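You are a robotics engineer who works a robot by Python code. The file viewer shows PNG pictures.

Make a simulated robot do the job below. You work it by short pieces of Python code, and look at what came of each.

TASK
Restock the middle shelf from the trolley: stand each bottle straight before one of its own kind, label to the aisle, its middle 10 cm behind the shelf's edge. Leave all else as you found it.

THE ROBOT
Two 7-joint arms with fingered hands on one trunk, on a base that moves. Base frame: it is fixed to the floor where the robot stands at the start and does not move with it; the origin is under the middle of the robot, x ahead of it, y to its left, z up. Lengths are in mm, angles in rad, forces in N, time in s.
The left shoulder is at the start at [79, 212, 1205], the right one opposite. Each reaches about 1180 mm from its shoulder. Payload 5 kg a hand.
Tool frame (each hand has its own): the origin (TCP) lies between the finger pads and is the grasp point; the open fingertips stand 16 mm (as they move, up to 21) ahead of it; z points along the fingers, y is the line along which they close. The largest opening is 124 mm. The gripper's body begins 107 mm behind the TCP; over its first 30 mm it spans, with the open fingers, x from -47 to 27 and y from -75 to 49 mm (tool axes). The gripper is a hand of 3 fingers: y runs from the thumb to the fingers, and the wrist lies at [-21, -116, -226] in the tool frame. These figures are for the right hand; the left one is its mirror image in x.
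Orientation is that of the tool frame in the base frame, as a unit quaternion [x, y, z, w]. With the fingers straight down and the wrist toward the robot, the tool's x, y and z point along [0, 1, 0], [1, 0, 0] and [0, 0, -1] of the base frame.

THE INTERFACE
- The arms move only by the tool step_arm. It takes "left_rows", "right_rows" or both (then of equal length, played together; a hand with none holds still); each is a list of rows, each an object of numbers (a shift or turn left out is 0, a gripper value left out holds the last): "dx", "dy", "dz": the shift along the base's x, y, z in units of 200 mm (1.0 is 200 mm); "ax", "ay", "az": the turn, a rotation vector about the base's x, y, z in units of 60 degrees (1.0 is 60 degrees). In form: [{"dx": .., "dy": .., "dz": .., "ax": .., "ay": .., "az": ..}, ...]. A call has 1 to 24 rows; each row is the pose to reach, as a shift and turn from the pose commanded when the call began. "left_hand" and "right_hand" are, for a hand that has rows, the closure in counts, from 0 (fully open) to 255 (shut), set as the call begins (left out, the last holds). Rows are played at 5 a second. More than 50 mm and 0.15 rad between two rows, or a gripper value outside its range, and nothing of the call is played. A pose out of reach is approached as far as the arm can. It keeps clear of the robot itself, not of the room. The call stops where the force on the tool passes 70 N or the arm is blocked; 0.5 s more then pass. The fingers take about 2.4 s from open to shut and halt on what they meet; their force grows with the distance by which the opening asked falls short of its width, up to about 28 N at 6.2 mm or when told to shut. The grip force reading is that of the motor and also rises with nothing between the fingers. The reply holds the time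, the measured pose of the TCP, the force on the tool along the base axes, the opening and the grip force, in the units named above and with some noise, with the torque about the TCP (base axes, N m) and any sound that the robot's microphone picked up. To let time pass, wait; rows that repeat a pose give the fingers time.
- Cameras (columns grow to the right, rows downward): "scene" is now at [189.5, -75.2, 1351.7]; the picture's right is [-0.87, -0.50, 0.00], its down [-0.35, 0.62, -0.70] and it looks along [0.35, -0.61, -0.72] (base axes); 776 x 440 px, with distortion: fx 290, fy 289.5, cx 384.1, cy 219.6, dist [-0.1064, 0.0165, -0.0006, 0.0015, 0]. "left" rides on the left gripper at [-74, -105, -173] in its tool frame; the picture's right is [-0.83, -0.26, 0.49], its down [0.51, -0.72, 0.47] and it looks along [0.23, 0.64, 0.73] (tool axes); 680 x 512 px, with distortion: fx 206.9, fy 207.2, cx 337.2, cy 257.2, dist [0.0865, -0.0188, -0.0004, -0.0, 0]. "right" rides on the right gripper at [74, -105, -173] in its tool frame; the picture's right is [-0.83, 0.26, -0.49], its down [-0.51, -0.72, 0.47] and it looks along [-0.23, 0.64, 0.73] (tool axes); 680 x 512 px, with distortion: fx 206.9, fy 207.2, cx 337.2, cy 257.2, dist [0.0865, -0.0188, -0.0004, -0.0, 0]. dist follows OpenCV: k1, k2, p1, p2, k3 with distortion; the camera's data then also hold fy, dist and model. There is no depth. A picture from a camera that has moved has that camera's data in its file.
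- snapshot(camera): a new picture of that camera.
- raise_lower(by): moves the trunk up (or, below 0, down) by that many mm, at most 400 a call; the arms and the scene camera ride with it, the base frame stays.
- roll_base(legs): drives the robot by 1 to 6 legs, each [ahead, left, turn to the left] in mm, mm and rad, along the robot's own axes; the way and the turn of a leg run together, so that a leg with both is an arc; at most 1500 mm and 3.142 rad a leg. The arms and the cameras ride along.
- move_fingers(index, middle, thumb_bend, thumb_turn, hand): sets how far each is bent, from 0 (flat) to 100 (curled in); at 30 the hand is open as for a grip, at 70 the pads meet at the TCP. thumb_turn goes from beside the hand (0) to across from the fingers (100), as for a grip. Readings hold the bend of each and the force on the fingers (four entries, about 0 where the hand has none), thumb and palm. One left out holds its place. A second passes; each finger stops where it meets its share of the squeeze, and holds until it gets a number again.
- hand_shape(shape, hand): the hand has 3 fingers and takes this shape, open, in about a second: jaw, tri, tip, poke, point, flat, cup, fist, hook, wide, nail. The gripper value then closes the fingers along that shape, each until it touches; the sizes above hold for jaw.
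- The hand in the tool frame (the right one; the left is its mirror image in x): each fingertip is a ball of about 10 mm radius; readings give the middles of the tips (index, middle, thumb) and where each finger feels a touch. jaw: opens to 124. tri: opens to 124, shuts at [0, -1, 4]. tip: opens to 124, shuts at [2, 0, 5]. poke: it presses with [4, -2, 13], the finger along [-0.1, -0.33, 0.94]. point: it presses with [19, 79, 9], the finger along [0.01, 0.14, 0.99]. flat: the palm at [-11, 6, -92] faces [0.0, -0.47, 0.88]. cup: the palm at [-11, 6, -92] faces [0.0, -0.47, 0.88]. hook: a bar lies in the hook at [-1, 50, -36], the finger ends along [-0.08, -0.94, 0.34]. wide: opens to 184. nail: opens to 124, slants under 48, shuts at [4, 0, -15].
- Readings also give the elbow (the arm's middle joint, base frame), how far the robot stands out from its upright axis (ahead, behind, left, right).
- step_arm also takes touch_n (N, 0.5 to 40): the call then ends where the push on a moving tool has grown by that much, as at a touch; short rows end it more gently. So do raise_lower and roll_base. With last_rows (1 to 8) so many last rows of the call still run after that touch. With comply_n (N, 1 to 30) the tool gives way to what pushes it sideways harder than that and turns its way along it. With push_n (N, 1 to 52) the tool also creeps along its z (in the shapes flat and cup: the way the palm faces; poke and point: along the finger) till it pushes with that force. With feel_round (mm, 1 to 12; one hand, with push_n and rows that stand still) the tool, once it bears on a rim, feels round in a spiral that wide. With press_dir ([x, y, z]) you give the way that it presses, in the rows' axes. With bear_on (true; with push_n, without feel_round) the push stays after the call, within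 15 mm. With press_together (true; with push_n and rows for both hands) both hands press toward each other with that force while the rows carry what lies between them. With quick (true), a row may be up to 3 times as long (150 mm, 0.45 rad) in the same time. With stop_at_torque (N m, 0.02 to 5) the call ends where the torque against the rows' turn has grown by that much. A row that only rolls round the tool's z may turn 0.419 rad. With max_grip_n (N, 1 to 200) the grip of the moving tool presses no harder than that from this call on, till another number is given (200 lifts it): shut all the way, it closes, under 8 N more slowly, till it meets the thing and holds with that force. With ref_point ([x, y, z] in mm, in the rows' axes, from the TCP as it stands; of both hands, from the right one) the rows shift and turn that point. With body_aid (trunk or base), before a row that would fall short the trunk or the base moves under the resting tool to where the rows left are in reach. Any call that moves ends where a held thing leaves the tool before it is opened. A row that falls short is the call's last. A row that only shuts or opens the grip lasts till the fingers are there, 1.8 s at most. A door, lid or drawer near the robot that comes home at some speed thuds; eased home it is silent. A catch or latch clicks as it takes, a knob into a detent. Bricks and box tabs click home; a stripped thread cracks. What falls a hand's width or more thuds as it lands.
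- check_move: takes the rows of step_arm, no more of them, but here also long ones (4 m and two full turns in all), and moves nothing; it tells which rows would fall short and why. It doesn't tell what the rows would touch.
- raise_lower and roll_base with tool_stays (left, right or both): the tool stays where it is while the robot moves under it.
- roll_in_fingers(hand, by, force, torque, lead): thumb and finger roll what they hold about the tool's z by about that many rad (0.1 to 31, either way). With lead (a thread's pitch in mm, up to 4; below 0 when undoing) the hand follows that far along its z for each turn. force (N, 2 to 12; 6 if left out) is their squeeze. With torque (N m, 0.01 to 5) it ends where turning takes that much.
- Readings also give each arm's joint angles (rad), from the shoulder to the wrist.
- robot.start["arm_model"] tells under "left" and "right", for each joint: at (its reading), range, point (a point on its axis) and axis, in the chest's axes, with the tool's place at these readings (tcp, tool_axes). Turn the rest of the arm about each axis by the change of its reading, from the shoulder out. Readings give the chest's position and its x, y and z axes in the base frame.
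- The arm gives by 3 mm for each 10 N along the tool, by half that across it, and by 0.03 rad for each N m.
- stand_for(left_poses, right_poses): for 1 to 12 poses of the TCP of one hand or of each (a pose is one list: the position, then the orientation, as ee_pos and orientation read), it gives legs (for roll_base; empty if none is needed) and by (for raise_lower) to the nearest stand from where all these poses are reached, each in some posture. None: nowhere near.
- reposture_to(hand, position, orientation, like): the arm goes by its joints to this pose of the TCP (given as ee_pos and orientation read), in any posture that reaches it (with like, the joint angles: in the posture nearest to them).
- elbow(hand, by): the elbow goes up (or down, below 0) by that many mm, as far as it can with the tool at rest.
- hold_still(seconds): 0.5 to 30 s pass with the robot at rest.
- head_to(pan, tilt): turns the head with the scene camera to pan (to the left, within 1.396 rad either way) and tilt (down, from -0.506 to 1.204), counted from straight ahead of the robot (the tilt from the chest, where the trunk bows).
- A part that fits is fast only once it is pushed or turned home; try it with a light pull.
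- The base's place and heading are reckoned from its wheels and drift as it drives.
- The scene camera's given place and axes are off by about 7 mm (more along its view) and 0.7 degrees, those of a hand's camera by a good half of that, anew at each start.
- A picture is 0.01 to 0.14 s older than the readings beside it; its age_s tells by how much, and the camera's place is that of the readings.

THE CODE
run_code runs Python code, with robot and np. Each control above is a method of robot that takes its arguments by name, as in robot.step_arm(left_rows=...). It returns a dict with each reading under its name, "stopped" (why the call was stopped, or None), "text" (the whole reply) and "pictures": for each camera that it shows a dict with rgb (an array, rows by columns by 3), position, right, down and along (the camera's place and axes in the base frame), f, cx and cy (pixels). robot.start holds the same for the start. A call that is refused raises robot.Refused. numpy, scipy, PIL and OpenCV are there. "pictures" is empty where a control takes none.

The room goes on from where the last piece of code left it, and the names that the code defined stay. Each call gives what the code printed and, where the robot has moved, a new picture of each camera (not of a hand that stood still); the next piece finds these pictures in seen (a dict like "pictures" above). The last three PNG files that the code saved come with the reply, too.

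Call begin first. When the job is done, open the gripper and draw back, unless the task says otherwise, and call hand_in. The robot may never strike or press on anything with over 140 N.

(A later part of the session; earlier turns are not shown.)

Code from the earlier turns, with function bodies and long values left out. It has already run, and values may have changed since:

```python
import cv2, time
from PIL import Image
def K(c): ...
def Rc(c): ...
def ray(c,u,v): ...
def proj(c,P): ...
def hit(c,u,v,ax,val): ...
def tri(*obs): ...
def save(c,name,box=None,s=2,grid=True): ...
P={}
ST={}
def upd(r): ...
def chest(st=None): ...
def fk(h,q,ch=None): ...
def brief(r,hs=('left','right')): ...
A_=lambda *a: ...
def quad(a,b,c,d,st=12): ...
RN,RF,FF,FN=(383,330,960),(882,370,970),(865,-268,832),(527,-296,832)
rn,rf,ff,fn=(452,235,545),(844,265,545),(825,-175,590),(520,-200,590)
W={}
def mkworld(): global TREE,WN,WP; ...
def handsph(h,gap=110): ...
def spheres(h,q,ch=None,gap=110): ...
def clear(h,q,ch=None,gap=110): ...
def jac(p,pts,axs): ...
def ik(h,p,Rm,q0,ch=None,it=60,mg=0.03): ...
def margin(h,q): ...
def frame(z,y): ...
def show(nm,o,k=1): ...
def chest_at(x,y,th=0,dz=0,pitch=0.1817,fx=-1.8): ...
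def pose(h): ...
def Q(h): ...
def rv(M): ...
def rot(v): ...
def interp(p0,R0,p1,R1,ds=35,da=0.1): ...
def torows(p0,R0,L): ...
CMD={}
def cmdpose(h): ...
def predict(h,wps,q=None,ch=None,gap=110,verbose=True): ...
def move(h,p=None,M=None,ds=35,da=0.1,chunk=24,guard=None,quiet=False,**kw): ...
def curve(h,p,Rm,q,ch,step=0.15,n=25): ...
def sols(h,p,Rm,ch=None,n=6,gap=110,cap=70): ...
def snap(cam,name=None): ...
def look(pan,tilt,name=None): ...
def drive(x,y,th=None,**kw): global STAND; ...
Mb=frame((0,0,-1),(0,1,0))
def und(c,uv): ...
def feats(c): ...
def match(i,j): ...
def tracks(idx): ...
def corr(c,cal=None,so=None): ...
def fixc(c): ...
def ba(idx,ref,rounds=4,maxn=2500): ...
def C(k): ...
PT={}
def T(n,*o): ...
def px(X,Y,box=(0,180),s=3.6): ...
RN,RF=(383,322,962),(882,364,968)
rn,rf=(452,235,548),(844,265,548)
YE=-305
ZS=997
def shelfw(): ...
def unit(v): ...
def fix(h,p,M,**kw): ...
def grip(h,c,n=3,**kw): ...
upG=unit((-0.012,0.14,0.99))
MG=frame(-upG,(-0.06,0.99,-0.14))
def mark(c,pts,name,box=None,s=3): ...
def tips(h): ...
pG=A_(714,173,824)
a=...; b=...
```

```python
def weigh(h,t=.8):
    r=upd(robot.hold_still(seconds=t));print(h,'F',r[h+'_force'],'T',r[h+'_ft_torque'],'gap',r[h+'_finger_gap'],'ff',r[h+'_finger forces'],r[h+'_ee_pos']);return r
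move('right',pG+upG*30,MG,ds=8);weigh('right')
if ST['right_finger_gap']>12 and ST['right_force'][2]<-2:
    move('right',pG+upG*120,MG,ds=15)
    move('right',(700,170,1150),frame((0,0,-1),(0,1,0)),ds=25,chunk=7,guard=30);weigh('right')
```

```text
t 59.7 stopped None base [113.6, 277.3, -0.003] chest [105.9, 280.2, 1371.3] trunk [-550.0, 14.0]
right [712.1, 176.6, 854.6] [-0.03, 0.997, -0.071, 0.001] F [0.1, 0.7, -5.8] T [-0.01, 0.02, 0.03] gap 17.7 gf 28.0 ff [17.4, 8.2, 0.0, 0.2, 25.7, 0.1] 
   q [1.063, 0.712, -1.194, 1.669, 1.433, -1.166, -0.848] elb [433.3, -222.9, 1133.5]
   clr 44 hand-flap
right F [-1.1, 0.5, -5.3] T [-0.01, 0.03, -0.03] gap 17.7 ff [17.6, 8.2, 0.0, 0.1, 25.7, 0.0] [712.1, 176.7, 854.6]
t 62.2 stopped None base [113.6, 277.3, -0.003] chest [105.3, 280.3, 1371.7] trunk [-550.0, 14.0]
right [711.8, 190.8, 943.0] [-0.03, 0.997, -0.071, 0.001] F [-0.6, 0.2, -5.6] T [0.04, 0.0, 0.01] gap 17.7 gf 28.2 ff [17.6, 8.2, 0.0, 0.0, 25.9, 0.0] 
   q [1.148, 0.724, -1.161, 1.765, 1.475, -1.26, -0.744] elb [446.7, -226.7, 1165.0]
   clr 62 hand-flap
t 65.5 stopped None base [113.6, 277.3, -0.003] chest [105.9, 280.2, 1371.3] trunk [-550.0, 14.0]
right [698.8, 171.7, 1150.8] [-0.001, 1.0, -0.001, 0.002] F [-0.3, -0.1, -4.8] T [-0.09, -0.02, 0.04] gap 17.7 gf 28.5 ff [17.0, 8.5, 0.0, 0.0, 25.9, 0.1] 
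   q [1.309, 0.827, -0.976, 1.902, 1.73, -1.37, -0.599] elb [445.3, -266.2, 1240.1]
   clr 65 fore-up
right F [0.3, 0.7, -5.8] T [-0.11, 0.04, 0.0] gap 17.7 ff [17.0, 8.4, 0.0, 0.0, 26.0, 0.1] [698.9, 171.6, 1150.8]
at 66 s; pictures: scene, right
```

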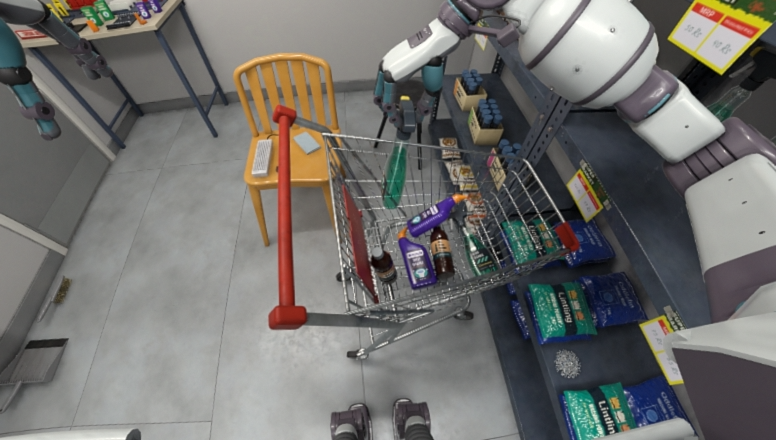

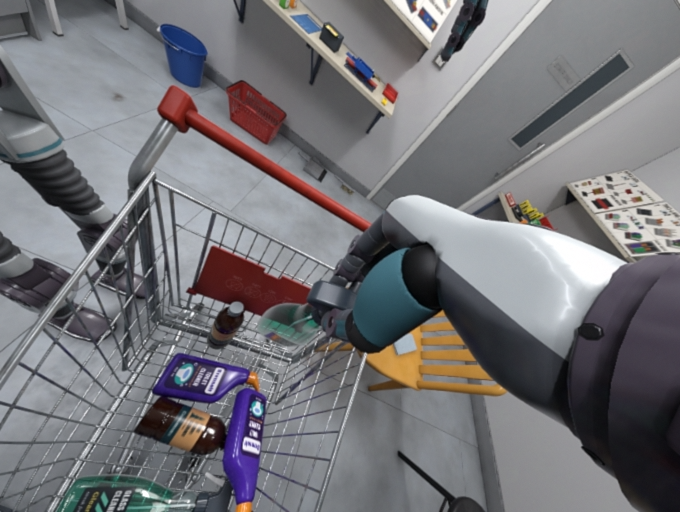

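```python
H=A_(660,320,1360)
MLb=frame((0,-1,0),(1,0,0));MLa=frame((0,-1,0),(-1,0,0))
predict('right',[((680,220,1260),Mb),(H,Mb)])
show('R',sols('right',H,Mb),3)
show('Lb',sols('left',H+A_(0,0,-175),MLb),4)
show('Lb pre',sols('left',H+A_(0,150,-150),MLb),4)
show('La',sols('left',H+A_(0,0,-175),MLa),4)
print(Q('left'))
predict('left',[(H+A_(0,200,-120),MLb),(H+A_(0,0,-175),MLb)])
predict('left',[(H+A_(100,300,-80),frame((0,-1,0),(1,0,0))),(H+A_(0,0,-175),MLb)])
for st in[(113,277,0),(113,150,0),(113,200,-.4)]:
    show(str(st),sols('left',(680,-405,1085),MLb,chest_at(*st)),3)
```

```text
pred ok True worst 39 upper-up minmargin 0.50 q [ 1.65  0.53 -0.96  1.85  1.8  -1.5  -0.21] elb [ 553. -147. 1347.]
R clr 98 upper-up (hand 287 hand-handle) q [ 1.6   0.49 -0.88  1.85  1.76 -1.57 -0.2 ] elb [ 559. -132. 1325.]
R clr 82 upper-up (hand 287 hand-handle) q [ 2.52  0.56 -2.08  1.85 -0.56  0.85  2.44] elb [ 439. -162. 1648.]
Lb clr 106 fore-handle (hand 76 hand-handle) q [ 1.63  1.14 -1.96  2.24 -1.29 -0.43 -2.16] elb [ 356.  911. 1328.]
Lb clr 106 fore-handle (hand 76 hand-handle) q [ 0.5   0.95 -0.61  2.24 -2.02  0.2  -1.72] elb [ 248.  868. 1096.]
Lb clr 106 fore-handle (hand 76 hand-handle) q [ 0.96  1.14 -1.19  2.24  2.15  0.15  0.54] elb [ 300.  912. 1213.]
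Lb clr 106 fore-handle (hand 76 hand-handle) q [ 0.73  1.08 -0.91  2.24 -0.03 -0.08  2.66] elb [ 278.  899. 1165.]
Lb pre clr 233 fore-handle (hand 127 hand-handle) q [ 1.81  1.42 -2.07  2.16 -2.19 -0.39 -1.23] elb [ 231.  960. 1357.]
Lb pre clr 233 fore-handle (hand 127 hand-handle) q [ 1.55  1.43 -1.8   2.16  0.87  0.36  1.98] elb [ 224.  961. 1341.]
Lb pre clr 233 fore-handle (hand 127 hand-handle) q [-0.6   2.2   0.03  2.16  1.48  0.93  1.6 ] elb [ 351.  878. 1543.]
La clr 123 fore-handle (hand 42 cam-handle) q [ 0.94  0.69 -0.72  1.67 -0.59  1.58  0.27] elb [ 411.  777. 1108.]
[ 1.82   1.501 -1.234  2.253  1.391 -1.414  0.759]
pred ok False worst 76 hand-handle minmargin 0.00 q [ 0.79  1.1  -0.98  2.24  2.69  0.09 -0.04] elb [ 284.  904. 1179.]
pred ok True worst 76 hand-handle minmargin 0.00 q [ 0.8   1.1  -1.    2.24  2.61  0.09  0.04] elb [ 285.  905. 1182.]
(113, 277, 0) none
(113, 150, 0) clr 84 fore-mid (hand 42 hand-mid) q [ 1.15 -0.14 -1.58  1.38  2.49  0.61  0.06] elb [ 516.  259. 1100.]
(113, 150, 0) clr 84 fore-mid (hand 42 hand-mid) q [ 1.4  -0.18 -1.87  1.38 -0.61 -0.77 -2.73] elb [ 564.  243. 1198.]
(113, 150, 0) clr 46 upper-rear (hand 42 hand-mid) q [ 0.95 -0.16 -1.35  1.38 -0.61 -0.48  2.86] elb [ 459.  250. 1035.]
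(113, 200, -0.4) clr 75 upper-rear (hand 42 hand-mid) q [ 1.09  0.13 -1.36  1.46  2.5   0.73 -0.03] elb [ 574.  263. 1077.]
(113, 200, -0.4) clr 26 upper-rear (hand 42 hand-mid) q [ 0.81  0.01 -0.98  1.46 -0.63 -0.54  2.67] elb [477. 249. 992.]
at 66 s; pictures: none, as the robot has not moved
```

```python
def go(h,wps,guard=25,minclr=20,ds=35,da=.1,chunk=8,gap=110,force=False,**kw):
    q,ok,w=predict(h,wps,gap=gap)
    if (not ok or w[0]<minclr) and not force: print('NOT RUN');return False
    for i,(p,M) in enumerate(wps):
        if not move(h,p,M,ds=ds,da=da,chunk=chunk,guard=guard,quiet=i<len(wps)-1,**kw): return False
    return True
go('right',[((690,240,1200),Mb),((680,280,1270),Mb),(H,Mb)],ds=25)
go('left',[(H+A_(100,300,-80),MLb),(H+A_(60,200,-140),MLb)])
weigh('right')
a=snap('left','lh1');b=look(0.05,0.45,'sh1');c=snap('right','rh1')
save(a,'a');save(b,'b')
```

```text
pred ok True worst 50 upper-up minmargin 0.50 q [ 1.65  0.52 -0.95  1.85  1.8  -1.51 -0.21] elb [ 554. -146. 1346.]
t 70.7 stopped None base [113.6, 277.3, -0.003] chest [105.9, 281.2, 1370.8] trunk [-550.0, 14.0]
right [658.8, 321.3, 1359.2] [-0.001, 1.0, -0.001, 0.002] F [0.4, 0.6, -5.3] T [-0.07, -0.01, 0.04] gap 16.6 gf 28.3 ff [16.1, 9.0, 0.0, 0.1, 25.5, 0.1] 
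   q [1.648, 0.522, -0.956, 1.854, 1.796, -1.51, -0.209] elb [552.2, -144.8, 1345.5]
   clr 89 upper-up
pred ok True worst 151 hand-handle minmargin 0.00 q [ 0.48  1.25 -0.47  1.98  2.83 -0.39 -0.04] elb [ 207.  941. 1217.]
t 77.9 stopped None base [113.7, 277.3, -0.003] chest [105.9, 280.0, 1371.1] trunk [-550.0, 14.0]
left [719.0, 519.3, 1219.2] [0.499, 0.501, -0.5, 0.5] F [0.5, 0.5, 0.2] T [-0.01, 0.01, 0.0] gap 123.8 gf 0.1 ff [0.1, 0.0, 0.0, 0.0, 0.0, 0.0] 
   q [0.333, 1.11, -0.23, 1.979, 2.44, -0.471, 0.293] elb [196.3, 918.7, 1156.0]
   clr 152 hand-handle
right F [0.0, -0.5, -5.0] T [-0.05, -0.03, -0.05] gap 16.4 ff [16.5, 9.6, 0.1, 0.0, 26.4, 0.0] [658.3, 321.8, 1359.3]
at 80 s; pictures: scene, right, left, a.png, b.png
```

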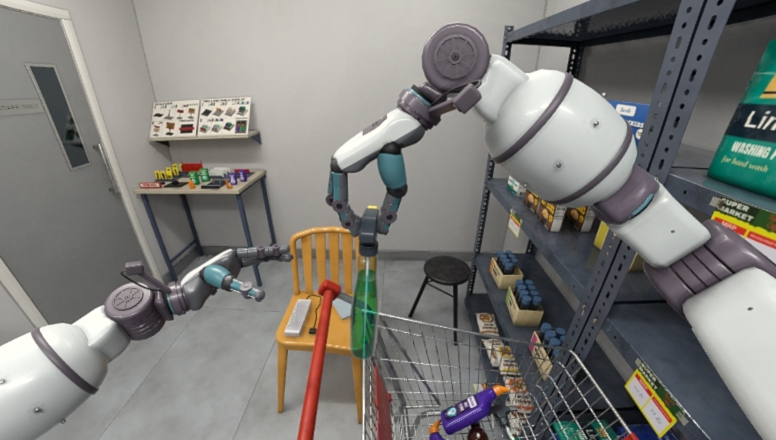

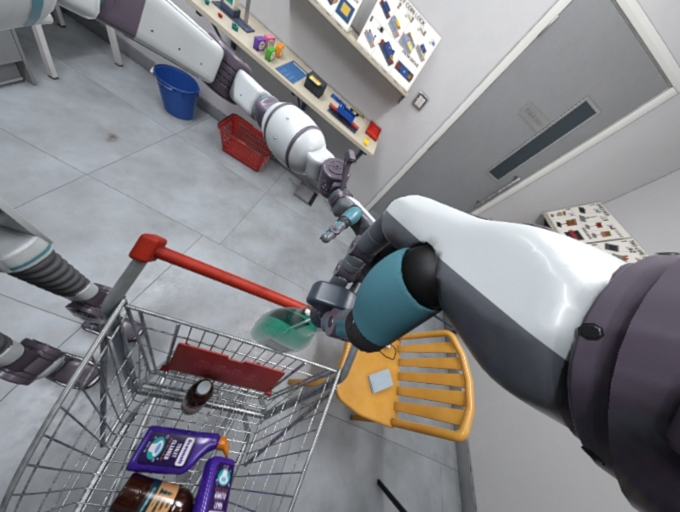

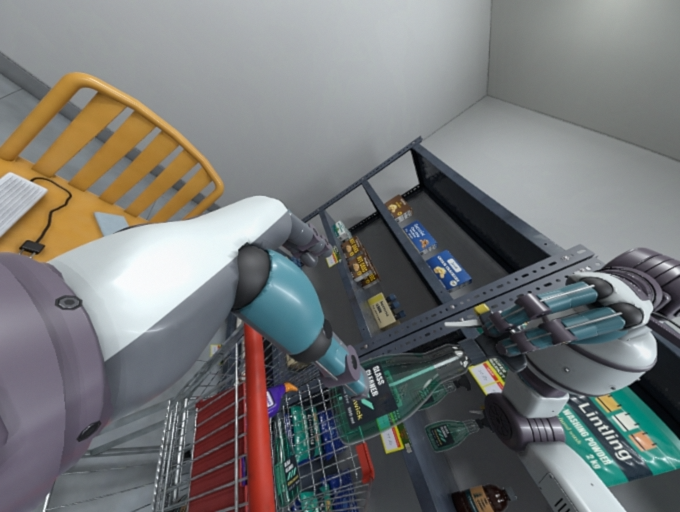

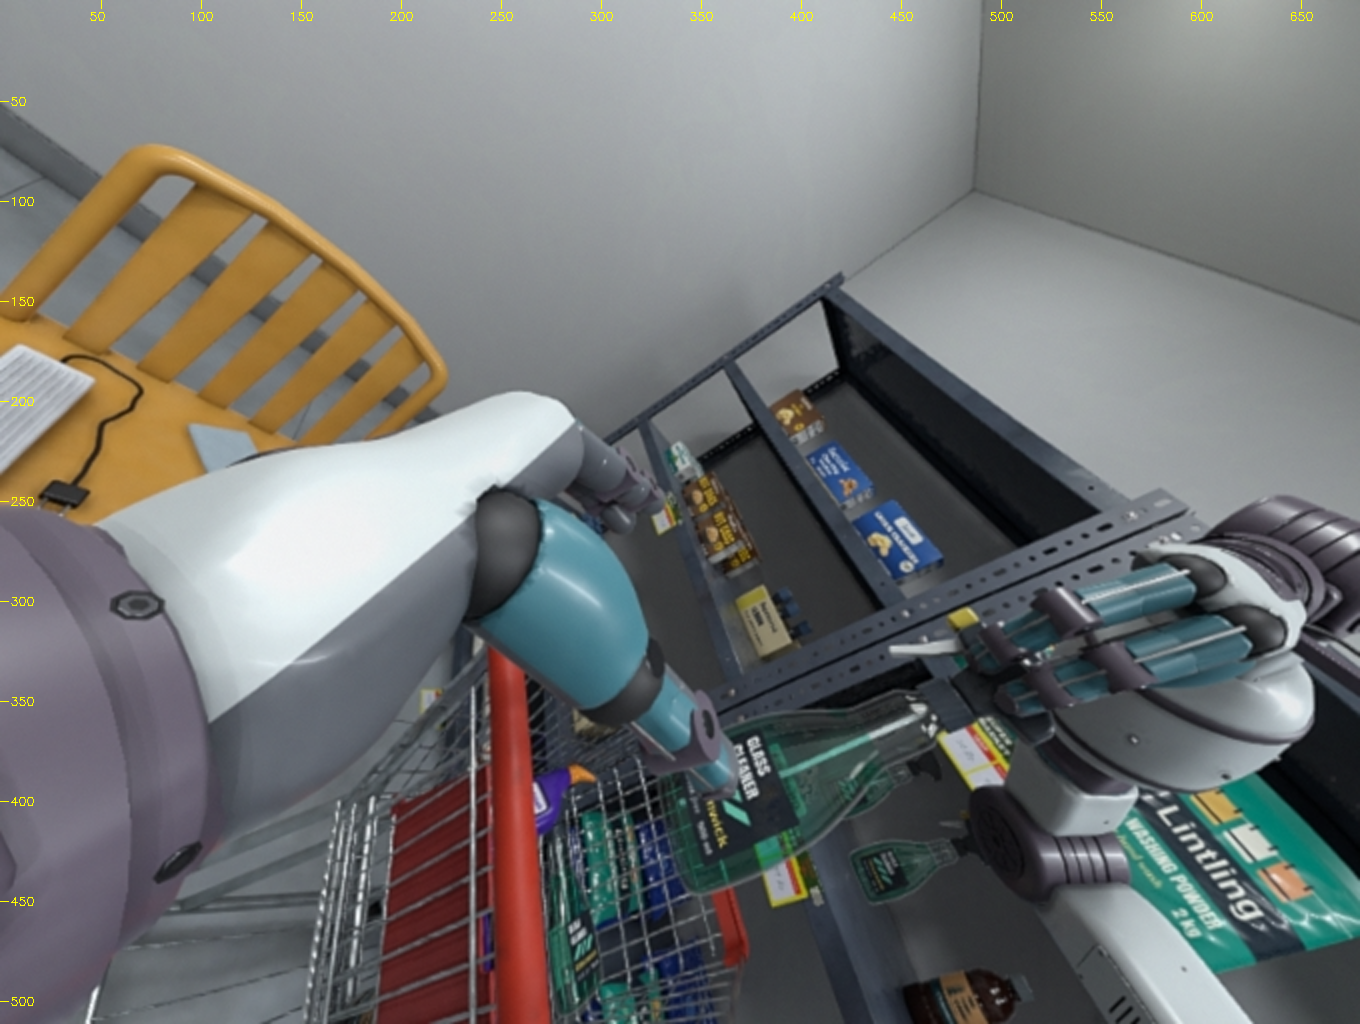

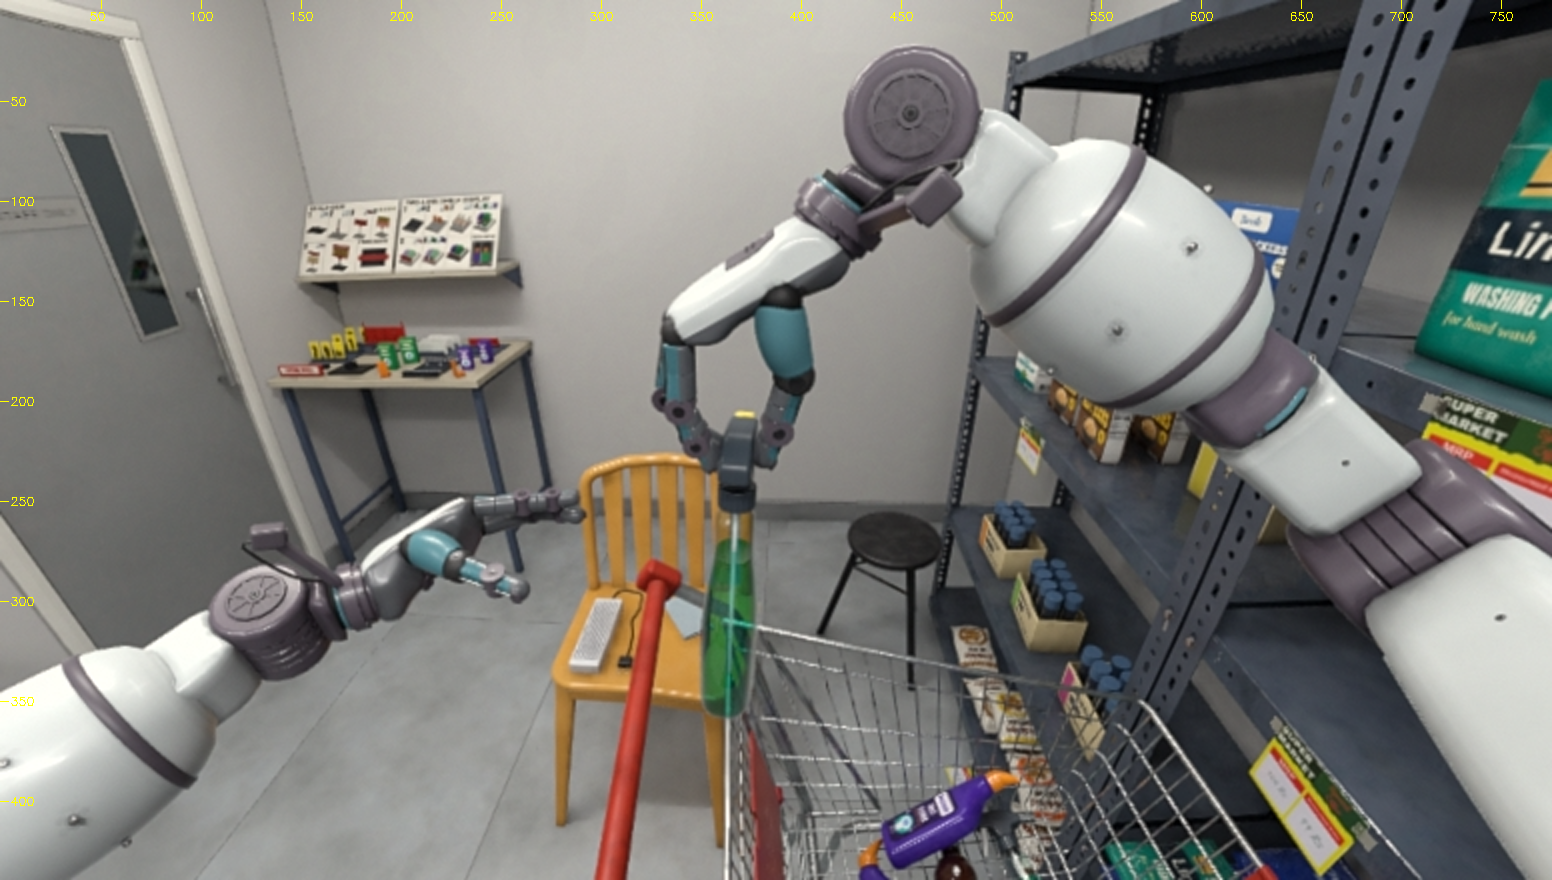

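```python
def ortho(c,o,ex,ey,ru,rv_,s=3,st=20,gain=1):
    c=C(c);o,ex,ey=[np.array(v,float) for v in(o,ex,ey)]
    us=np.arange(ru[0],ru[1],np.sign(ru[1]-ru[0])/s);vs=np.arange(rv_[1],rv_[0],-np.sign(rv_[1]-rv_[0])/s)
    U,V=np.meshgrid(us,vs);X=o+U[...,None]*ex+V[...,None]*ey
    q=(X-c['position'])@Rc(c);x=q[...,0]/np.maximum(q[...,2],1);y=q[...,1]/np.maximum(q[...,2],1);k1,k2,p1,p2,_=c['dist'];r2=x*x+y*y
    f=1+k1*r2+k2*r2*r2;xd=x*f+2*p1*x*y+p2*(r2+2*x*x);yd=y*f+p1*(r2+2*y*y)+2*p2*x*y
    mx=(xd*c['f']+c['cx']).astype(np.float32);my=(yd*c['fy']+c['cy']).astype(np.float32);mx[r2>5]=-10
    im=cv2.remap(c['rgb'],mx,my,cv2.INTER_CUBIC)
    if gain!=1: im=(255*(im/255.)**(1/gain)).astype(np.uint8)
    ov=im.copy()
    for u in range(int(np.ceil(min(ru)/st))*st,int(max(ru)),st):
        i=int(round(abs(u-ru[0])*s));cv2.line(ov,(i,0),(i,im.shape[0]),(255,255,0),1)
    for v in range(int(np.ceil(min(rv_)/st))*st,int(max(rv_)),st):
        i=int(round(abs(v-rv_[1])*s));cv2.line(ov,(0,i),(im.shape[1],i),(255,255,0),1)
    im=cv2.addWeighted(im,.8,ov,.2,0)
    for u in range(int(np.ceil(min(ru)/st))*st,int(max(ru)),st):
        i=int(round(abs(u-ru[0])*s));cv2.putText(im,str(u),(i-12,12),0,.38,(255,255,0),1)
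    for v in range(int(np.ceil(min(rv_)/st))*st,int(max(rv_)),st):
        i=int(round(abs(v-rv_[1])*s));cv2.putText(im,str(v),(2,i+4),0,.38,(255,255,0),1)
    return im
def oy(c,y,rx,rz,**k): return ortho(c,(0,y,0),(1,0,0),(0,0,1),rx,rz,**k)
def ox(c,x,ry,rz,**k): return ortho(c,(x,0,0),(0,1,0),(0,0,1),ry,rz,**k)
def oz(c,z,ry,rx,**k): return ortho(c,(0,0,z),(0,1,0),(1,0,0),ry,rx,**k)
def out(name,*ims):
    h=max(i.shape[0] for i in ims);Image.fromarray(np.hstack([np.pad(i,((0,h-i.shape[0]),(0,4),(0,0))) for i in ims])).save(name+'.png')
out('a',oy('lh1',328,(740,580),(1080,1400)),ox('sh1',655,(400,240),(1080,1400)))
out('b',oy('s8',-566,(780,160),(970,1310),s=2.4,gain=1.4))
out('c',oy('s8',-566,(280,-200),(970,1310),s=3,gain=1.4))
```

```text
at 80 s; pictures: a.png, b.png, c.png
```

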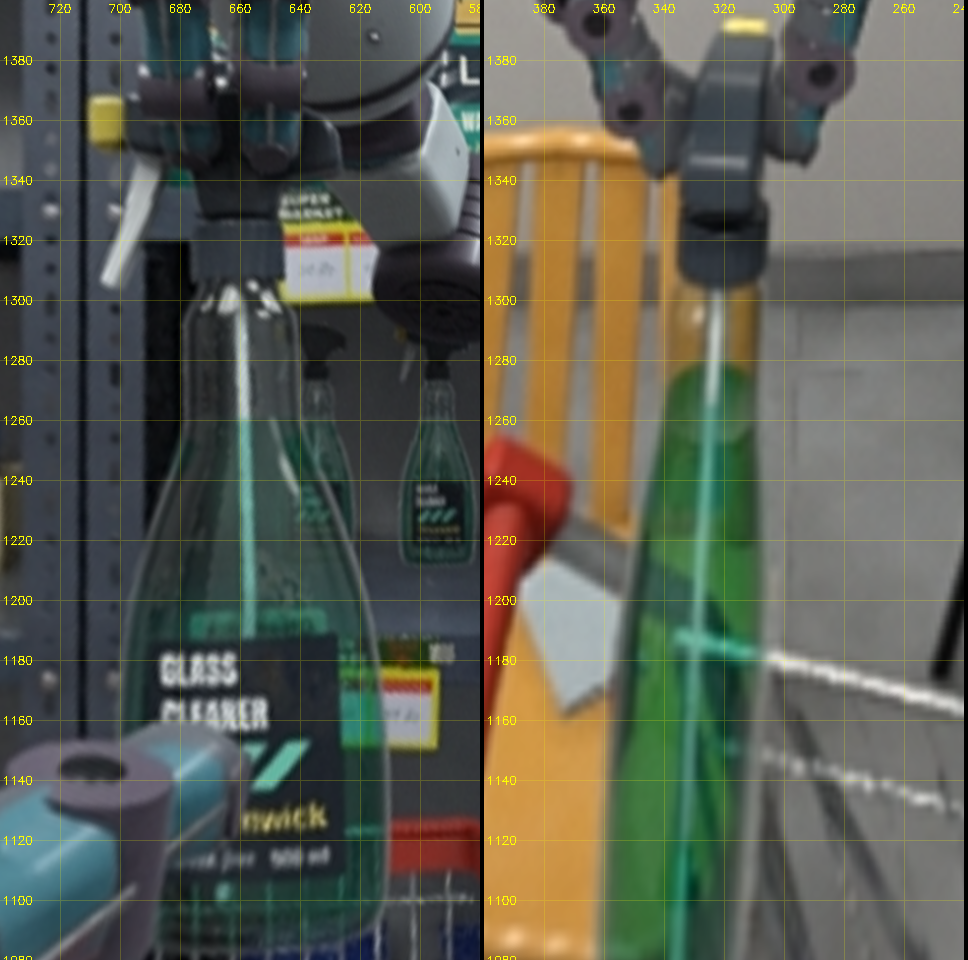

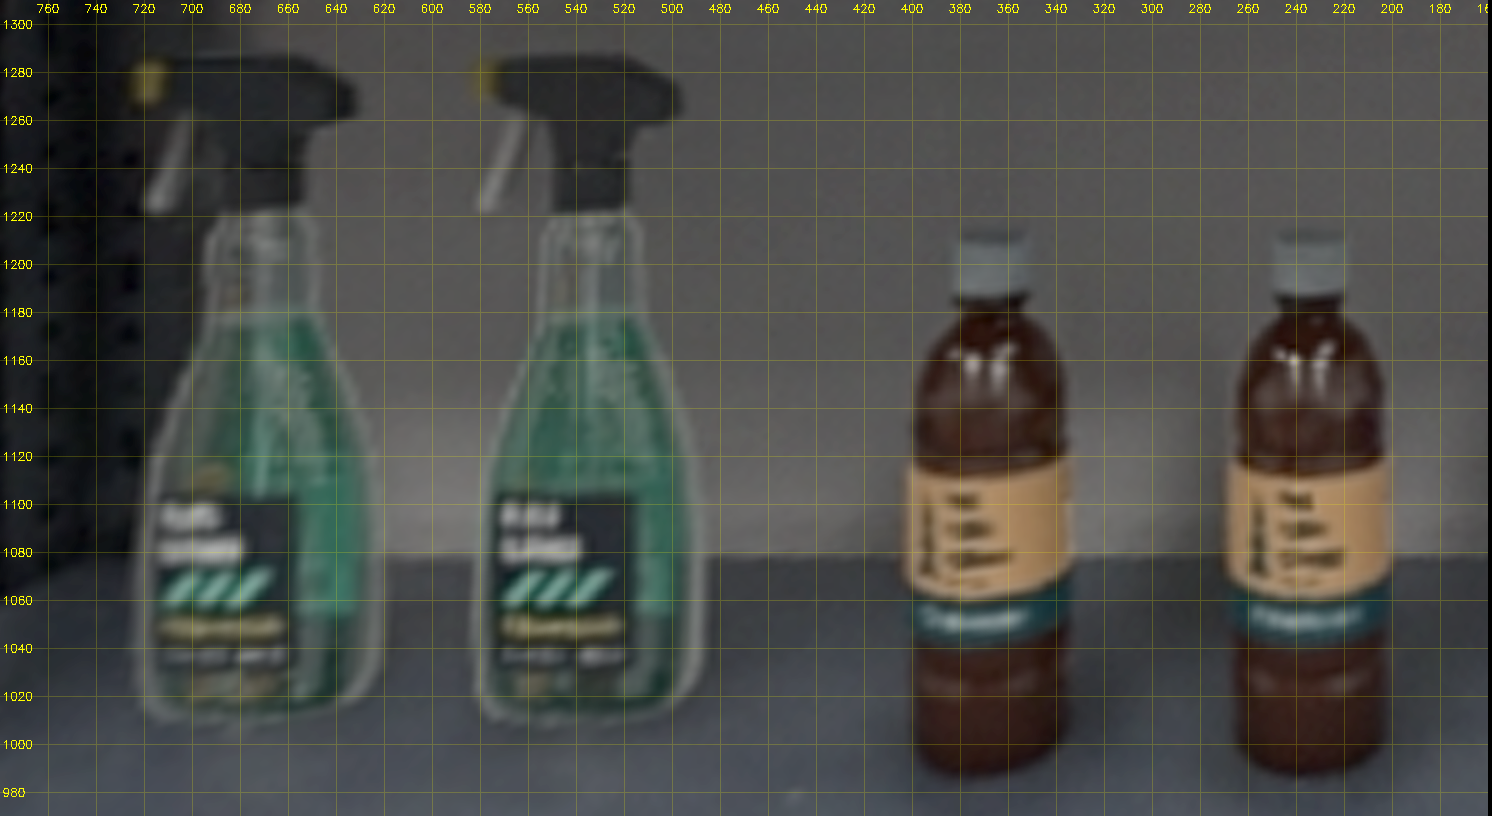

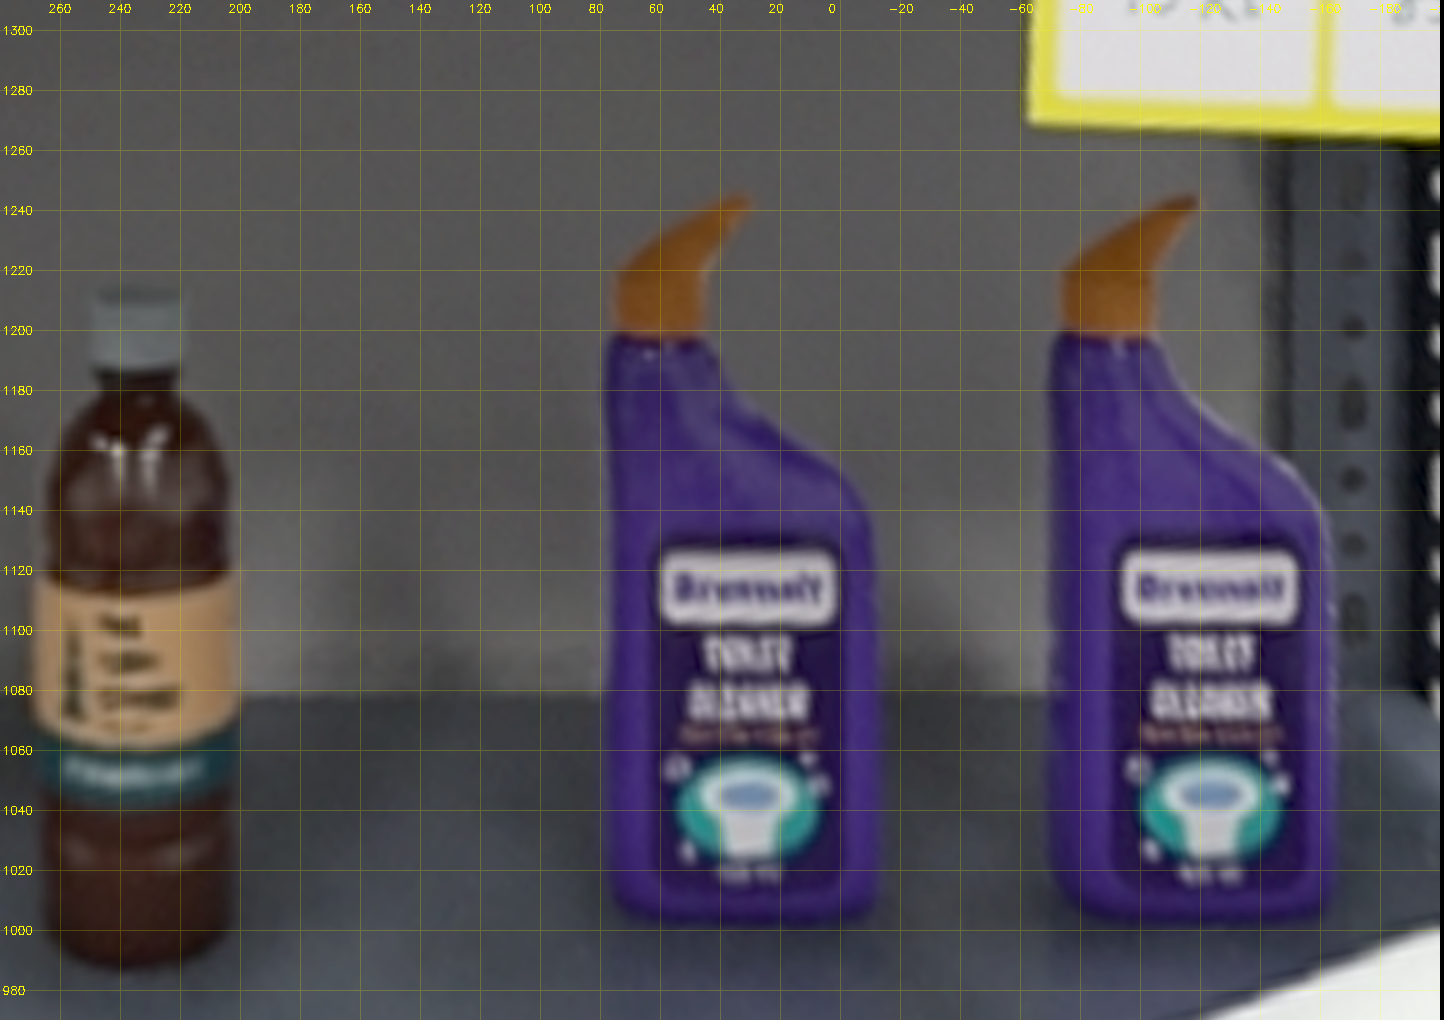

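```python
def bframe(up,nrm):
    # bottle frame: columns = width dir, label normal, up ; identity = upright with the label to +y
    up=unit(up);n=np.array(nrm,float);n=unit(n-up*(n@up));return np.array([np.cross(n,up),n,up]).T
Bw=bframe((0.031,-0.068,0.997),(0.03,1,0))
ML=Bw@MLb;pL=A_(656,333,1168)
go('left',[(pL+Bw[:,1]*110,ML)])
fix('left',pL+Bw[:,1]*110,ML)
a=snap('left','lh2');b=snap('scene','sh2')
out('a',oy('lh2',329,(740,580),(1060,1400)),ox('sh2',655,(480,240),(1060,1400)))
brief(ST)
```

```text
pred ok True worst 86 hand-handle minmargin 0.36 q [ 0.32  1.17 -0.39  2.15  2.32 -0.29  0.34] elb [ 188.  928. 1176.]
t 81.4 stopped None base [113.6, 277.3, -0.003] chest [106.0, 280.5, 1371.0] trunk [-550.0, 14.0]
left [657.6, 441.8, 1175.0] [0.515, 0.518, -0.498, 0.467] F [0.9, -0.5, 0.7] T [0.02, 0.01, -0.01] gap 123.8 gf 0.2 ff [0.1, 0.0, 0.0, 0.0, 0.0, 0.0] 
   q [0.302, 1.171, -0.38, 2.161, 2.3, -0.286, 0.363] elb [185.4, 926.4, 1174.1]
   clr 86 hand-handle
t 81.9 stopped None base [113.6, 277.3, -0.003] chest [106.0, 280.3, 1370.9] trunk [-550.0, 14.0]
left [660.1, 443.1, 1175.3] [0.515, 0.518, -0.498, 0.467] F [0.6, 0.0, 0.3] T [0.02, 0.03, 0.0] gap 123.8 gf 0.1 ff [0.0, 0.0, 0.0, 0.0, 0.1, 0.1] 
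   q [0.312, 1.168, -0.386, 2.154, 2.299, -0.291, 0.365] elb [191.7, 925.7, 1175.5]
right [659.1, 321.2, 1358.7] [-0.001, 1.0, 0.0, 0.002] F [0.8, -0.4, -5.1] T [-0.04, 0.03, 0.02] gap 16.7 gf 27.8 ff [17.4, 9.6, 0.1, 0.0, 27.4, 0.0] 
   q [1.648, 0.522, -0.956, 1.854, 1.794, -1.508, -0.209] elb [557.6, -146.5, 1345.2]
at 82 s; pictures: scene, left, a.png
```

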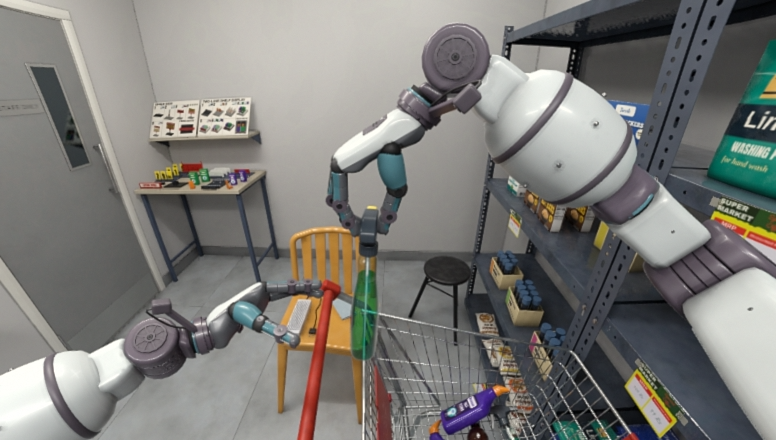

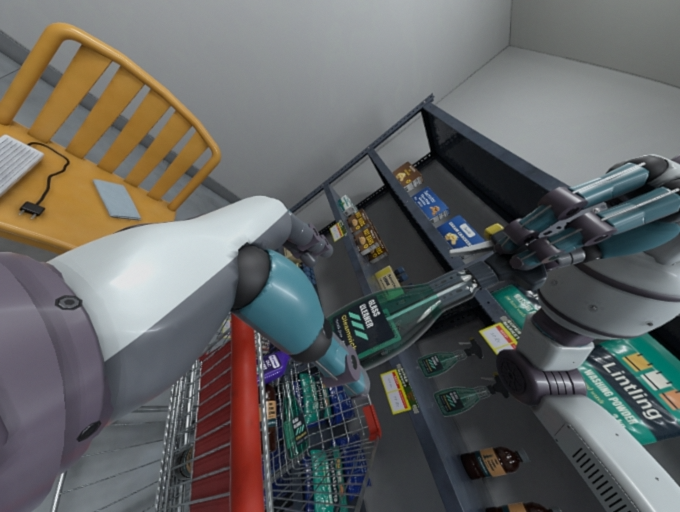

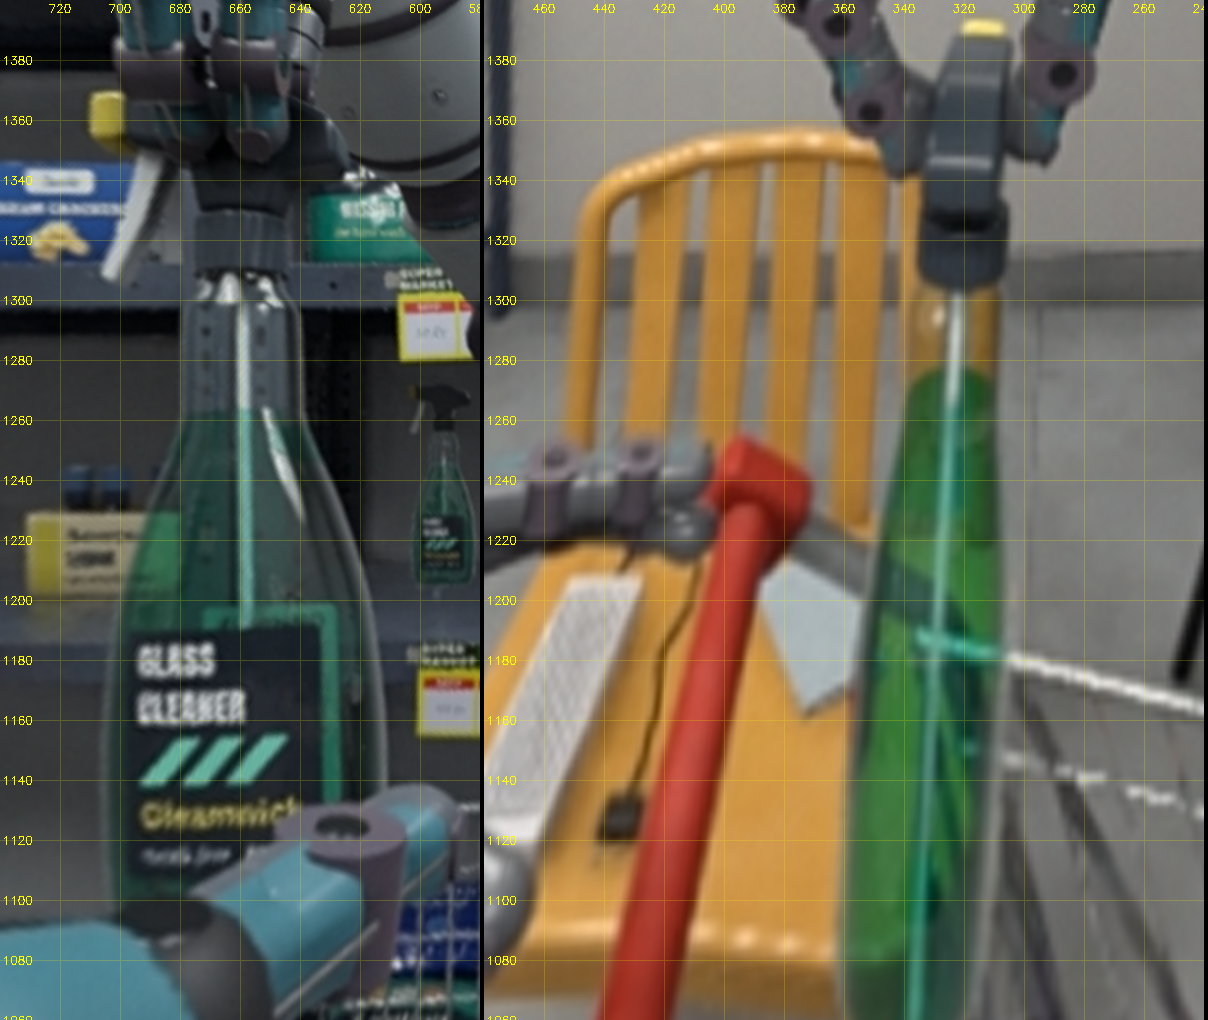

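```python
pL=A_(657,333,1166)
if move('left',pL,ML,ds=20,touch_n=5):
    fix('left',pL,ML)
    grip('left',255,n=6)
    brief(ST,('right',))
    a=snap('left','lh3');b=snap('scene','sh3');c=snap('right','rh3')
    out('a',oy('lh3',329,(740,580),(1060,1400)),ox('sh3',655,(480,240),(1060,1400)))
    mark(c,tips('left'),'b',(200,230,400,400),5)
```

```text
t 86.9 stopped None base [113.6, 277.3, -0.003] chest [107.3, 281.2, 1369.3] trunk [-550.0, 14.0]
left [658.5, 334.1, 1167.0] [0.515, 0.518, -0.498, 0.467] F [0.0, 0.0, -0.8] T [-0.05, -0.01, 0.02] gap 123.8 gf 0.1 ff [0.0, 0.0, 0.1, 0.1, 0.0, 0.1] 
   q [0.998, 1.178, -1.218, 2.227, 2.244, 0.079, 0.459] elb [291.5, 922.0, 1224.2]
   clr 70 hand-handle
t 90.5 stopped None base [113.6, 277.3, -0.003] chest [107.5, 281.0, 1369.3] trunk [-550.0, 14.0]
left [656.7, 332.4, 1164.5] [0.518, 0.516, -0.5, 0.465] F [1.6, 0.1, 0.5] T [0.01, -0.05, 0.0] gap 79.3 gf 28.1 ff [17.0, 10.1, 0.0, 0.1, 27.4, 0.0] 
   q [0.979, 1.173, -1.197, 2.224, 2.232, 0.065, 0.466] elb [296.9, 918.2, 1225.8]
   tips [[-9.8, 48.7, 4.8], [15.5, 51.6, 5.0], [0.0, -51.5, 4.1]]
["left joints allow a turn about the tool's z of: [0.0, 0.0]"]
t 90.5 stopped None base [113.6, 277.3, -0.003] chest [107.5, 281.0, 1369.3] trunk [-550.0, 14.0]
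right [659.2, 321.3, 1358.7] [-0.001, 1.0, 0.0, 0.002] F [-0.2, 0.6, -5.4] T [-0.04, -0.02, 0.01] gap 16.7 gf 27.4 ff [17.5, 10.1, 0.0, 0.1, 27.8, 0.1] 
   q [1.655, 0.522, -0.953, 1.857, 1.796, -1.51, -0.206] elb [556.3, -146.7, 1345.6]
at 91 s; pictures: scene, left, a.png, b.png
```

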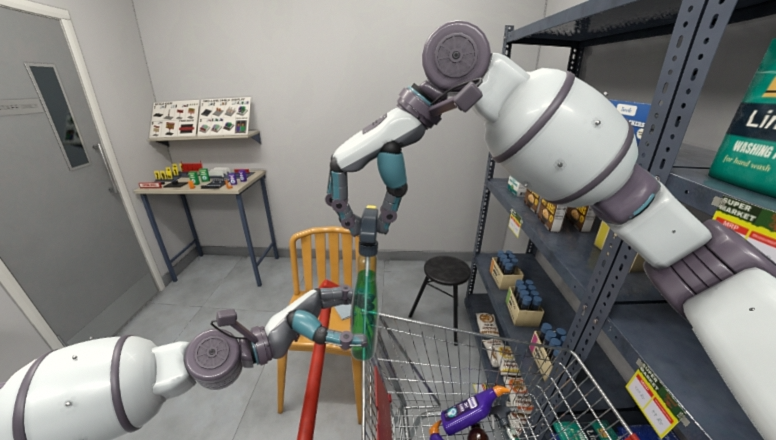

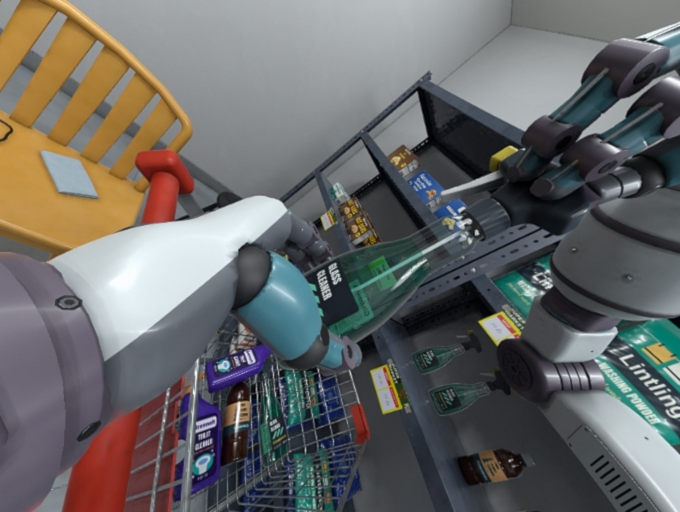

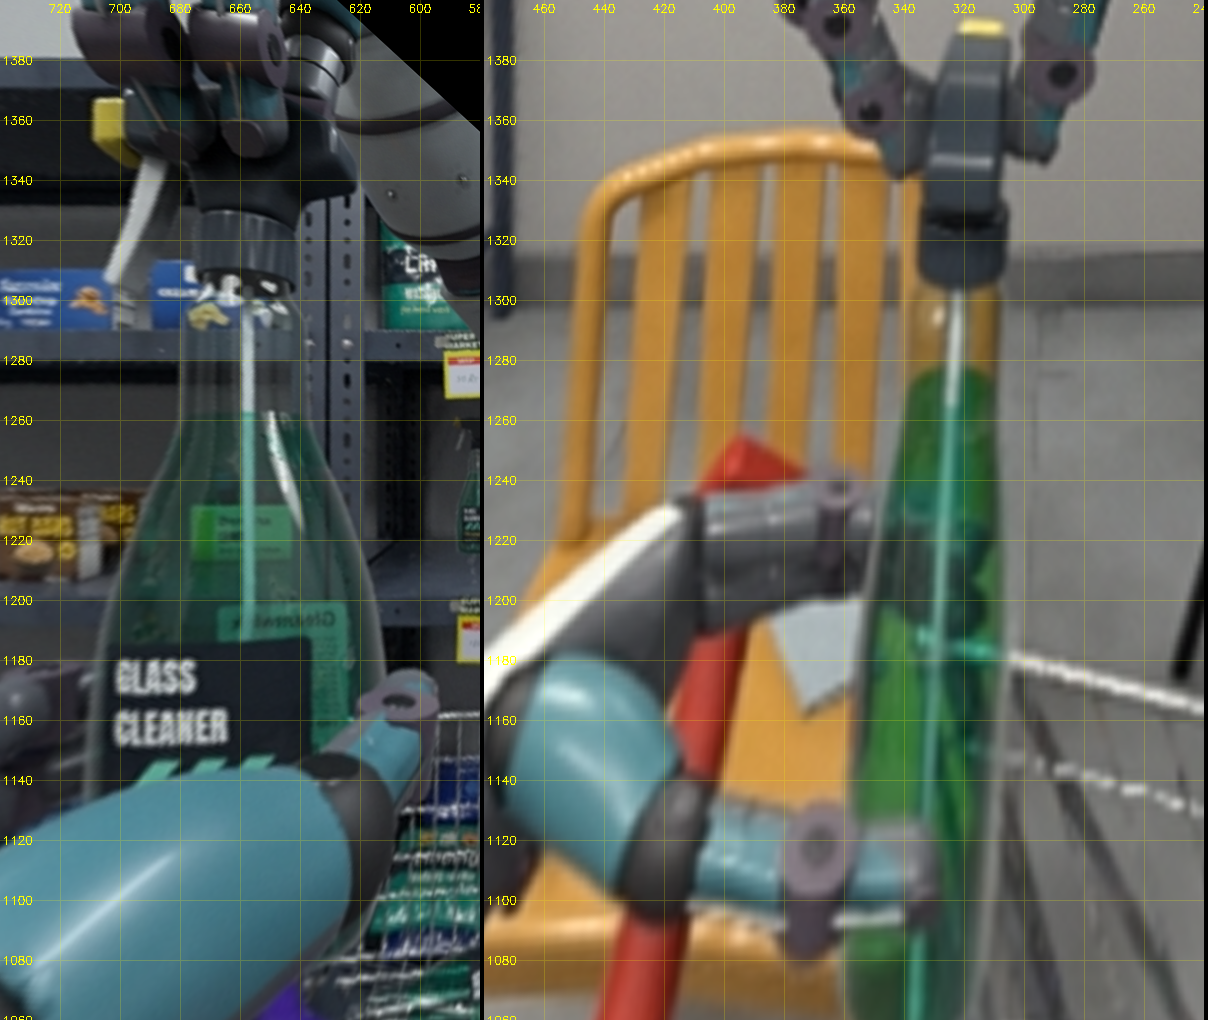

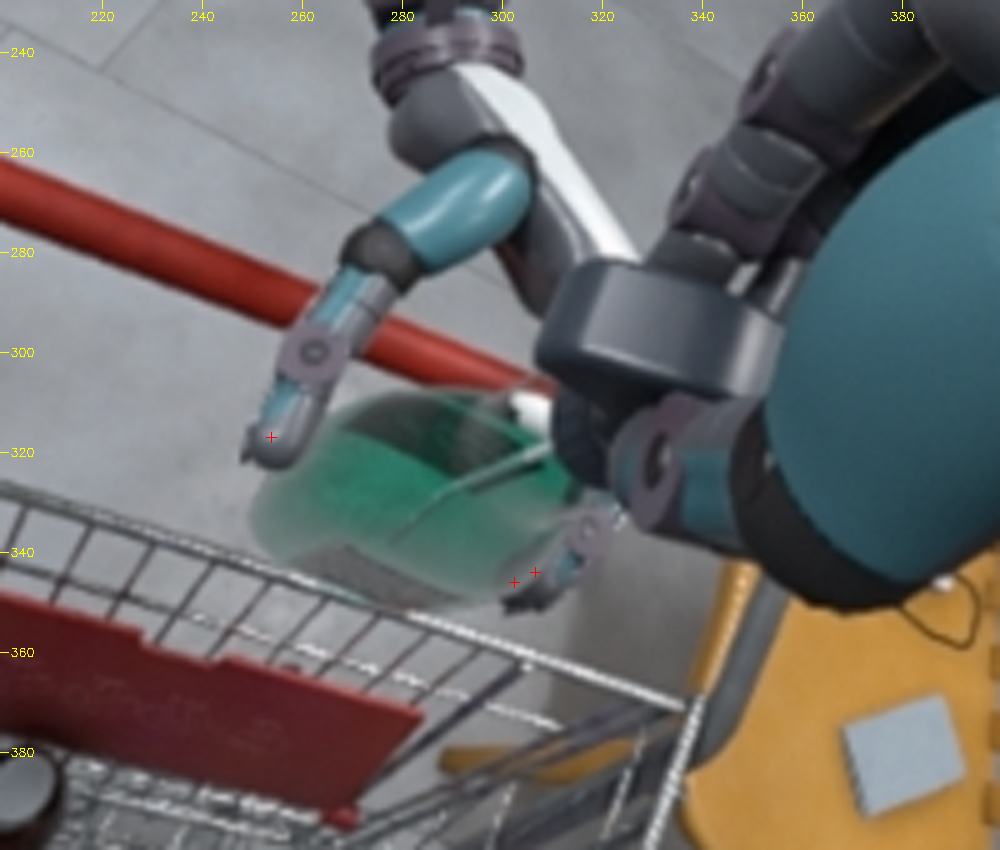

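```python
grip('right',200,n=3);weigh('left',.5)
print(ST['right_force'])
if ST['left_finger_gap']>72:
    grip('right',110,n=3);weigh('left',.5)
    a=snap('left','lh4');b=snap('scene','sh4');c=snap('right','rh4')
    out('a',oy('lh4',329,(740,580),(1060,1400)),ox('sh4',655,(480,240),(1060,1400)))
```

```text
t 92.4 stopped None base [113.6, 277.3, -0.003] chest [107.5, 281.0, 1369.3] trunk [-550.0, 14.0]
right [659.2, 321.4, 1358.8] [-0.002, 1.0, 0.0, 0.002] F [0.2, -0.8, 0.6] T [-0.01, -0.01, -0.02] gap 27.7 gf 0.3 ff [0.0, 0.1, 0.0, 0.0, 0.2, 0.0] 
   q [1.655, 0.522, -0.953, 1.857, 1.796, -1.51, -0.206] elb [556.3, -146.7, 1345.6]
   tips [[9.0, 22.4, 4.8], [-15.7, 23.2, 4.9], [-0.2, -24.8, 3.3]]
["right joints allow a turn about the tool's z of: [3.84, -2.618]"]
left F [-0.5, 0.7, -0.6] T [-0.02, 0.02, -0.05] gap 79.2 ff [16.8, 10.7, 0.0, 0.0, 27.5, 0.0] [657.1, 333.0, 1164.4]
[0.2, -0.3, 0.0]
t 94.4 stopped None base [113.6, 277.3, -0.003] chest [107.5, 281.0, 1369.3] trunk [-550.0, 14.0]
right [659.1, 321.4, 1358.7] [-0.002, 1.0, 0.0, 0.002] F [0.3, 0.8, 0.5] T [0.0, -0.05, 0.01] gap 67.7 gf 0.2 ff [0.0, 0.0, 0.0, 0.1, 0.1, 0.0] 
   q [1.655, 0.522, -0.953, 1.857, 1.796, -1.51, -0.206] elb [556.3, -146.7, 1345.6]
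   tips [[9.6, 44.7, 5.5], [-15.4, 44.9, 4.9], [0.8, -45.7, 4.6]]
["right joints allow a turn about the tool's z of: [3.84, -2.618]"]
left F [-0.6, 0.2, 0.4] T [0.0, 0.01, -0.01] gap 79.2 ff [17.7, 10.0, 0.0, 0.0, 27.5, 0.0] [657.1, 333.1, 1164.4]
at 95 s; pictures: scene, right, a.png
```

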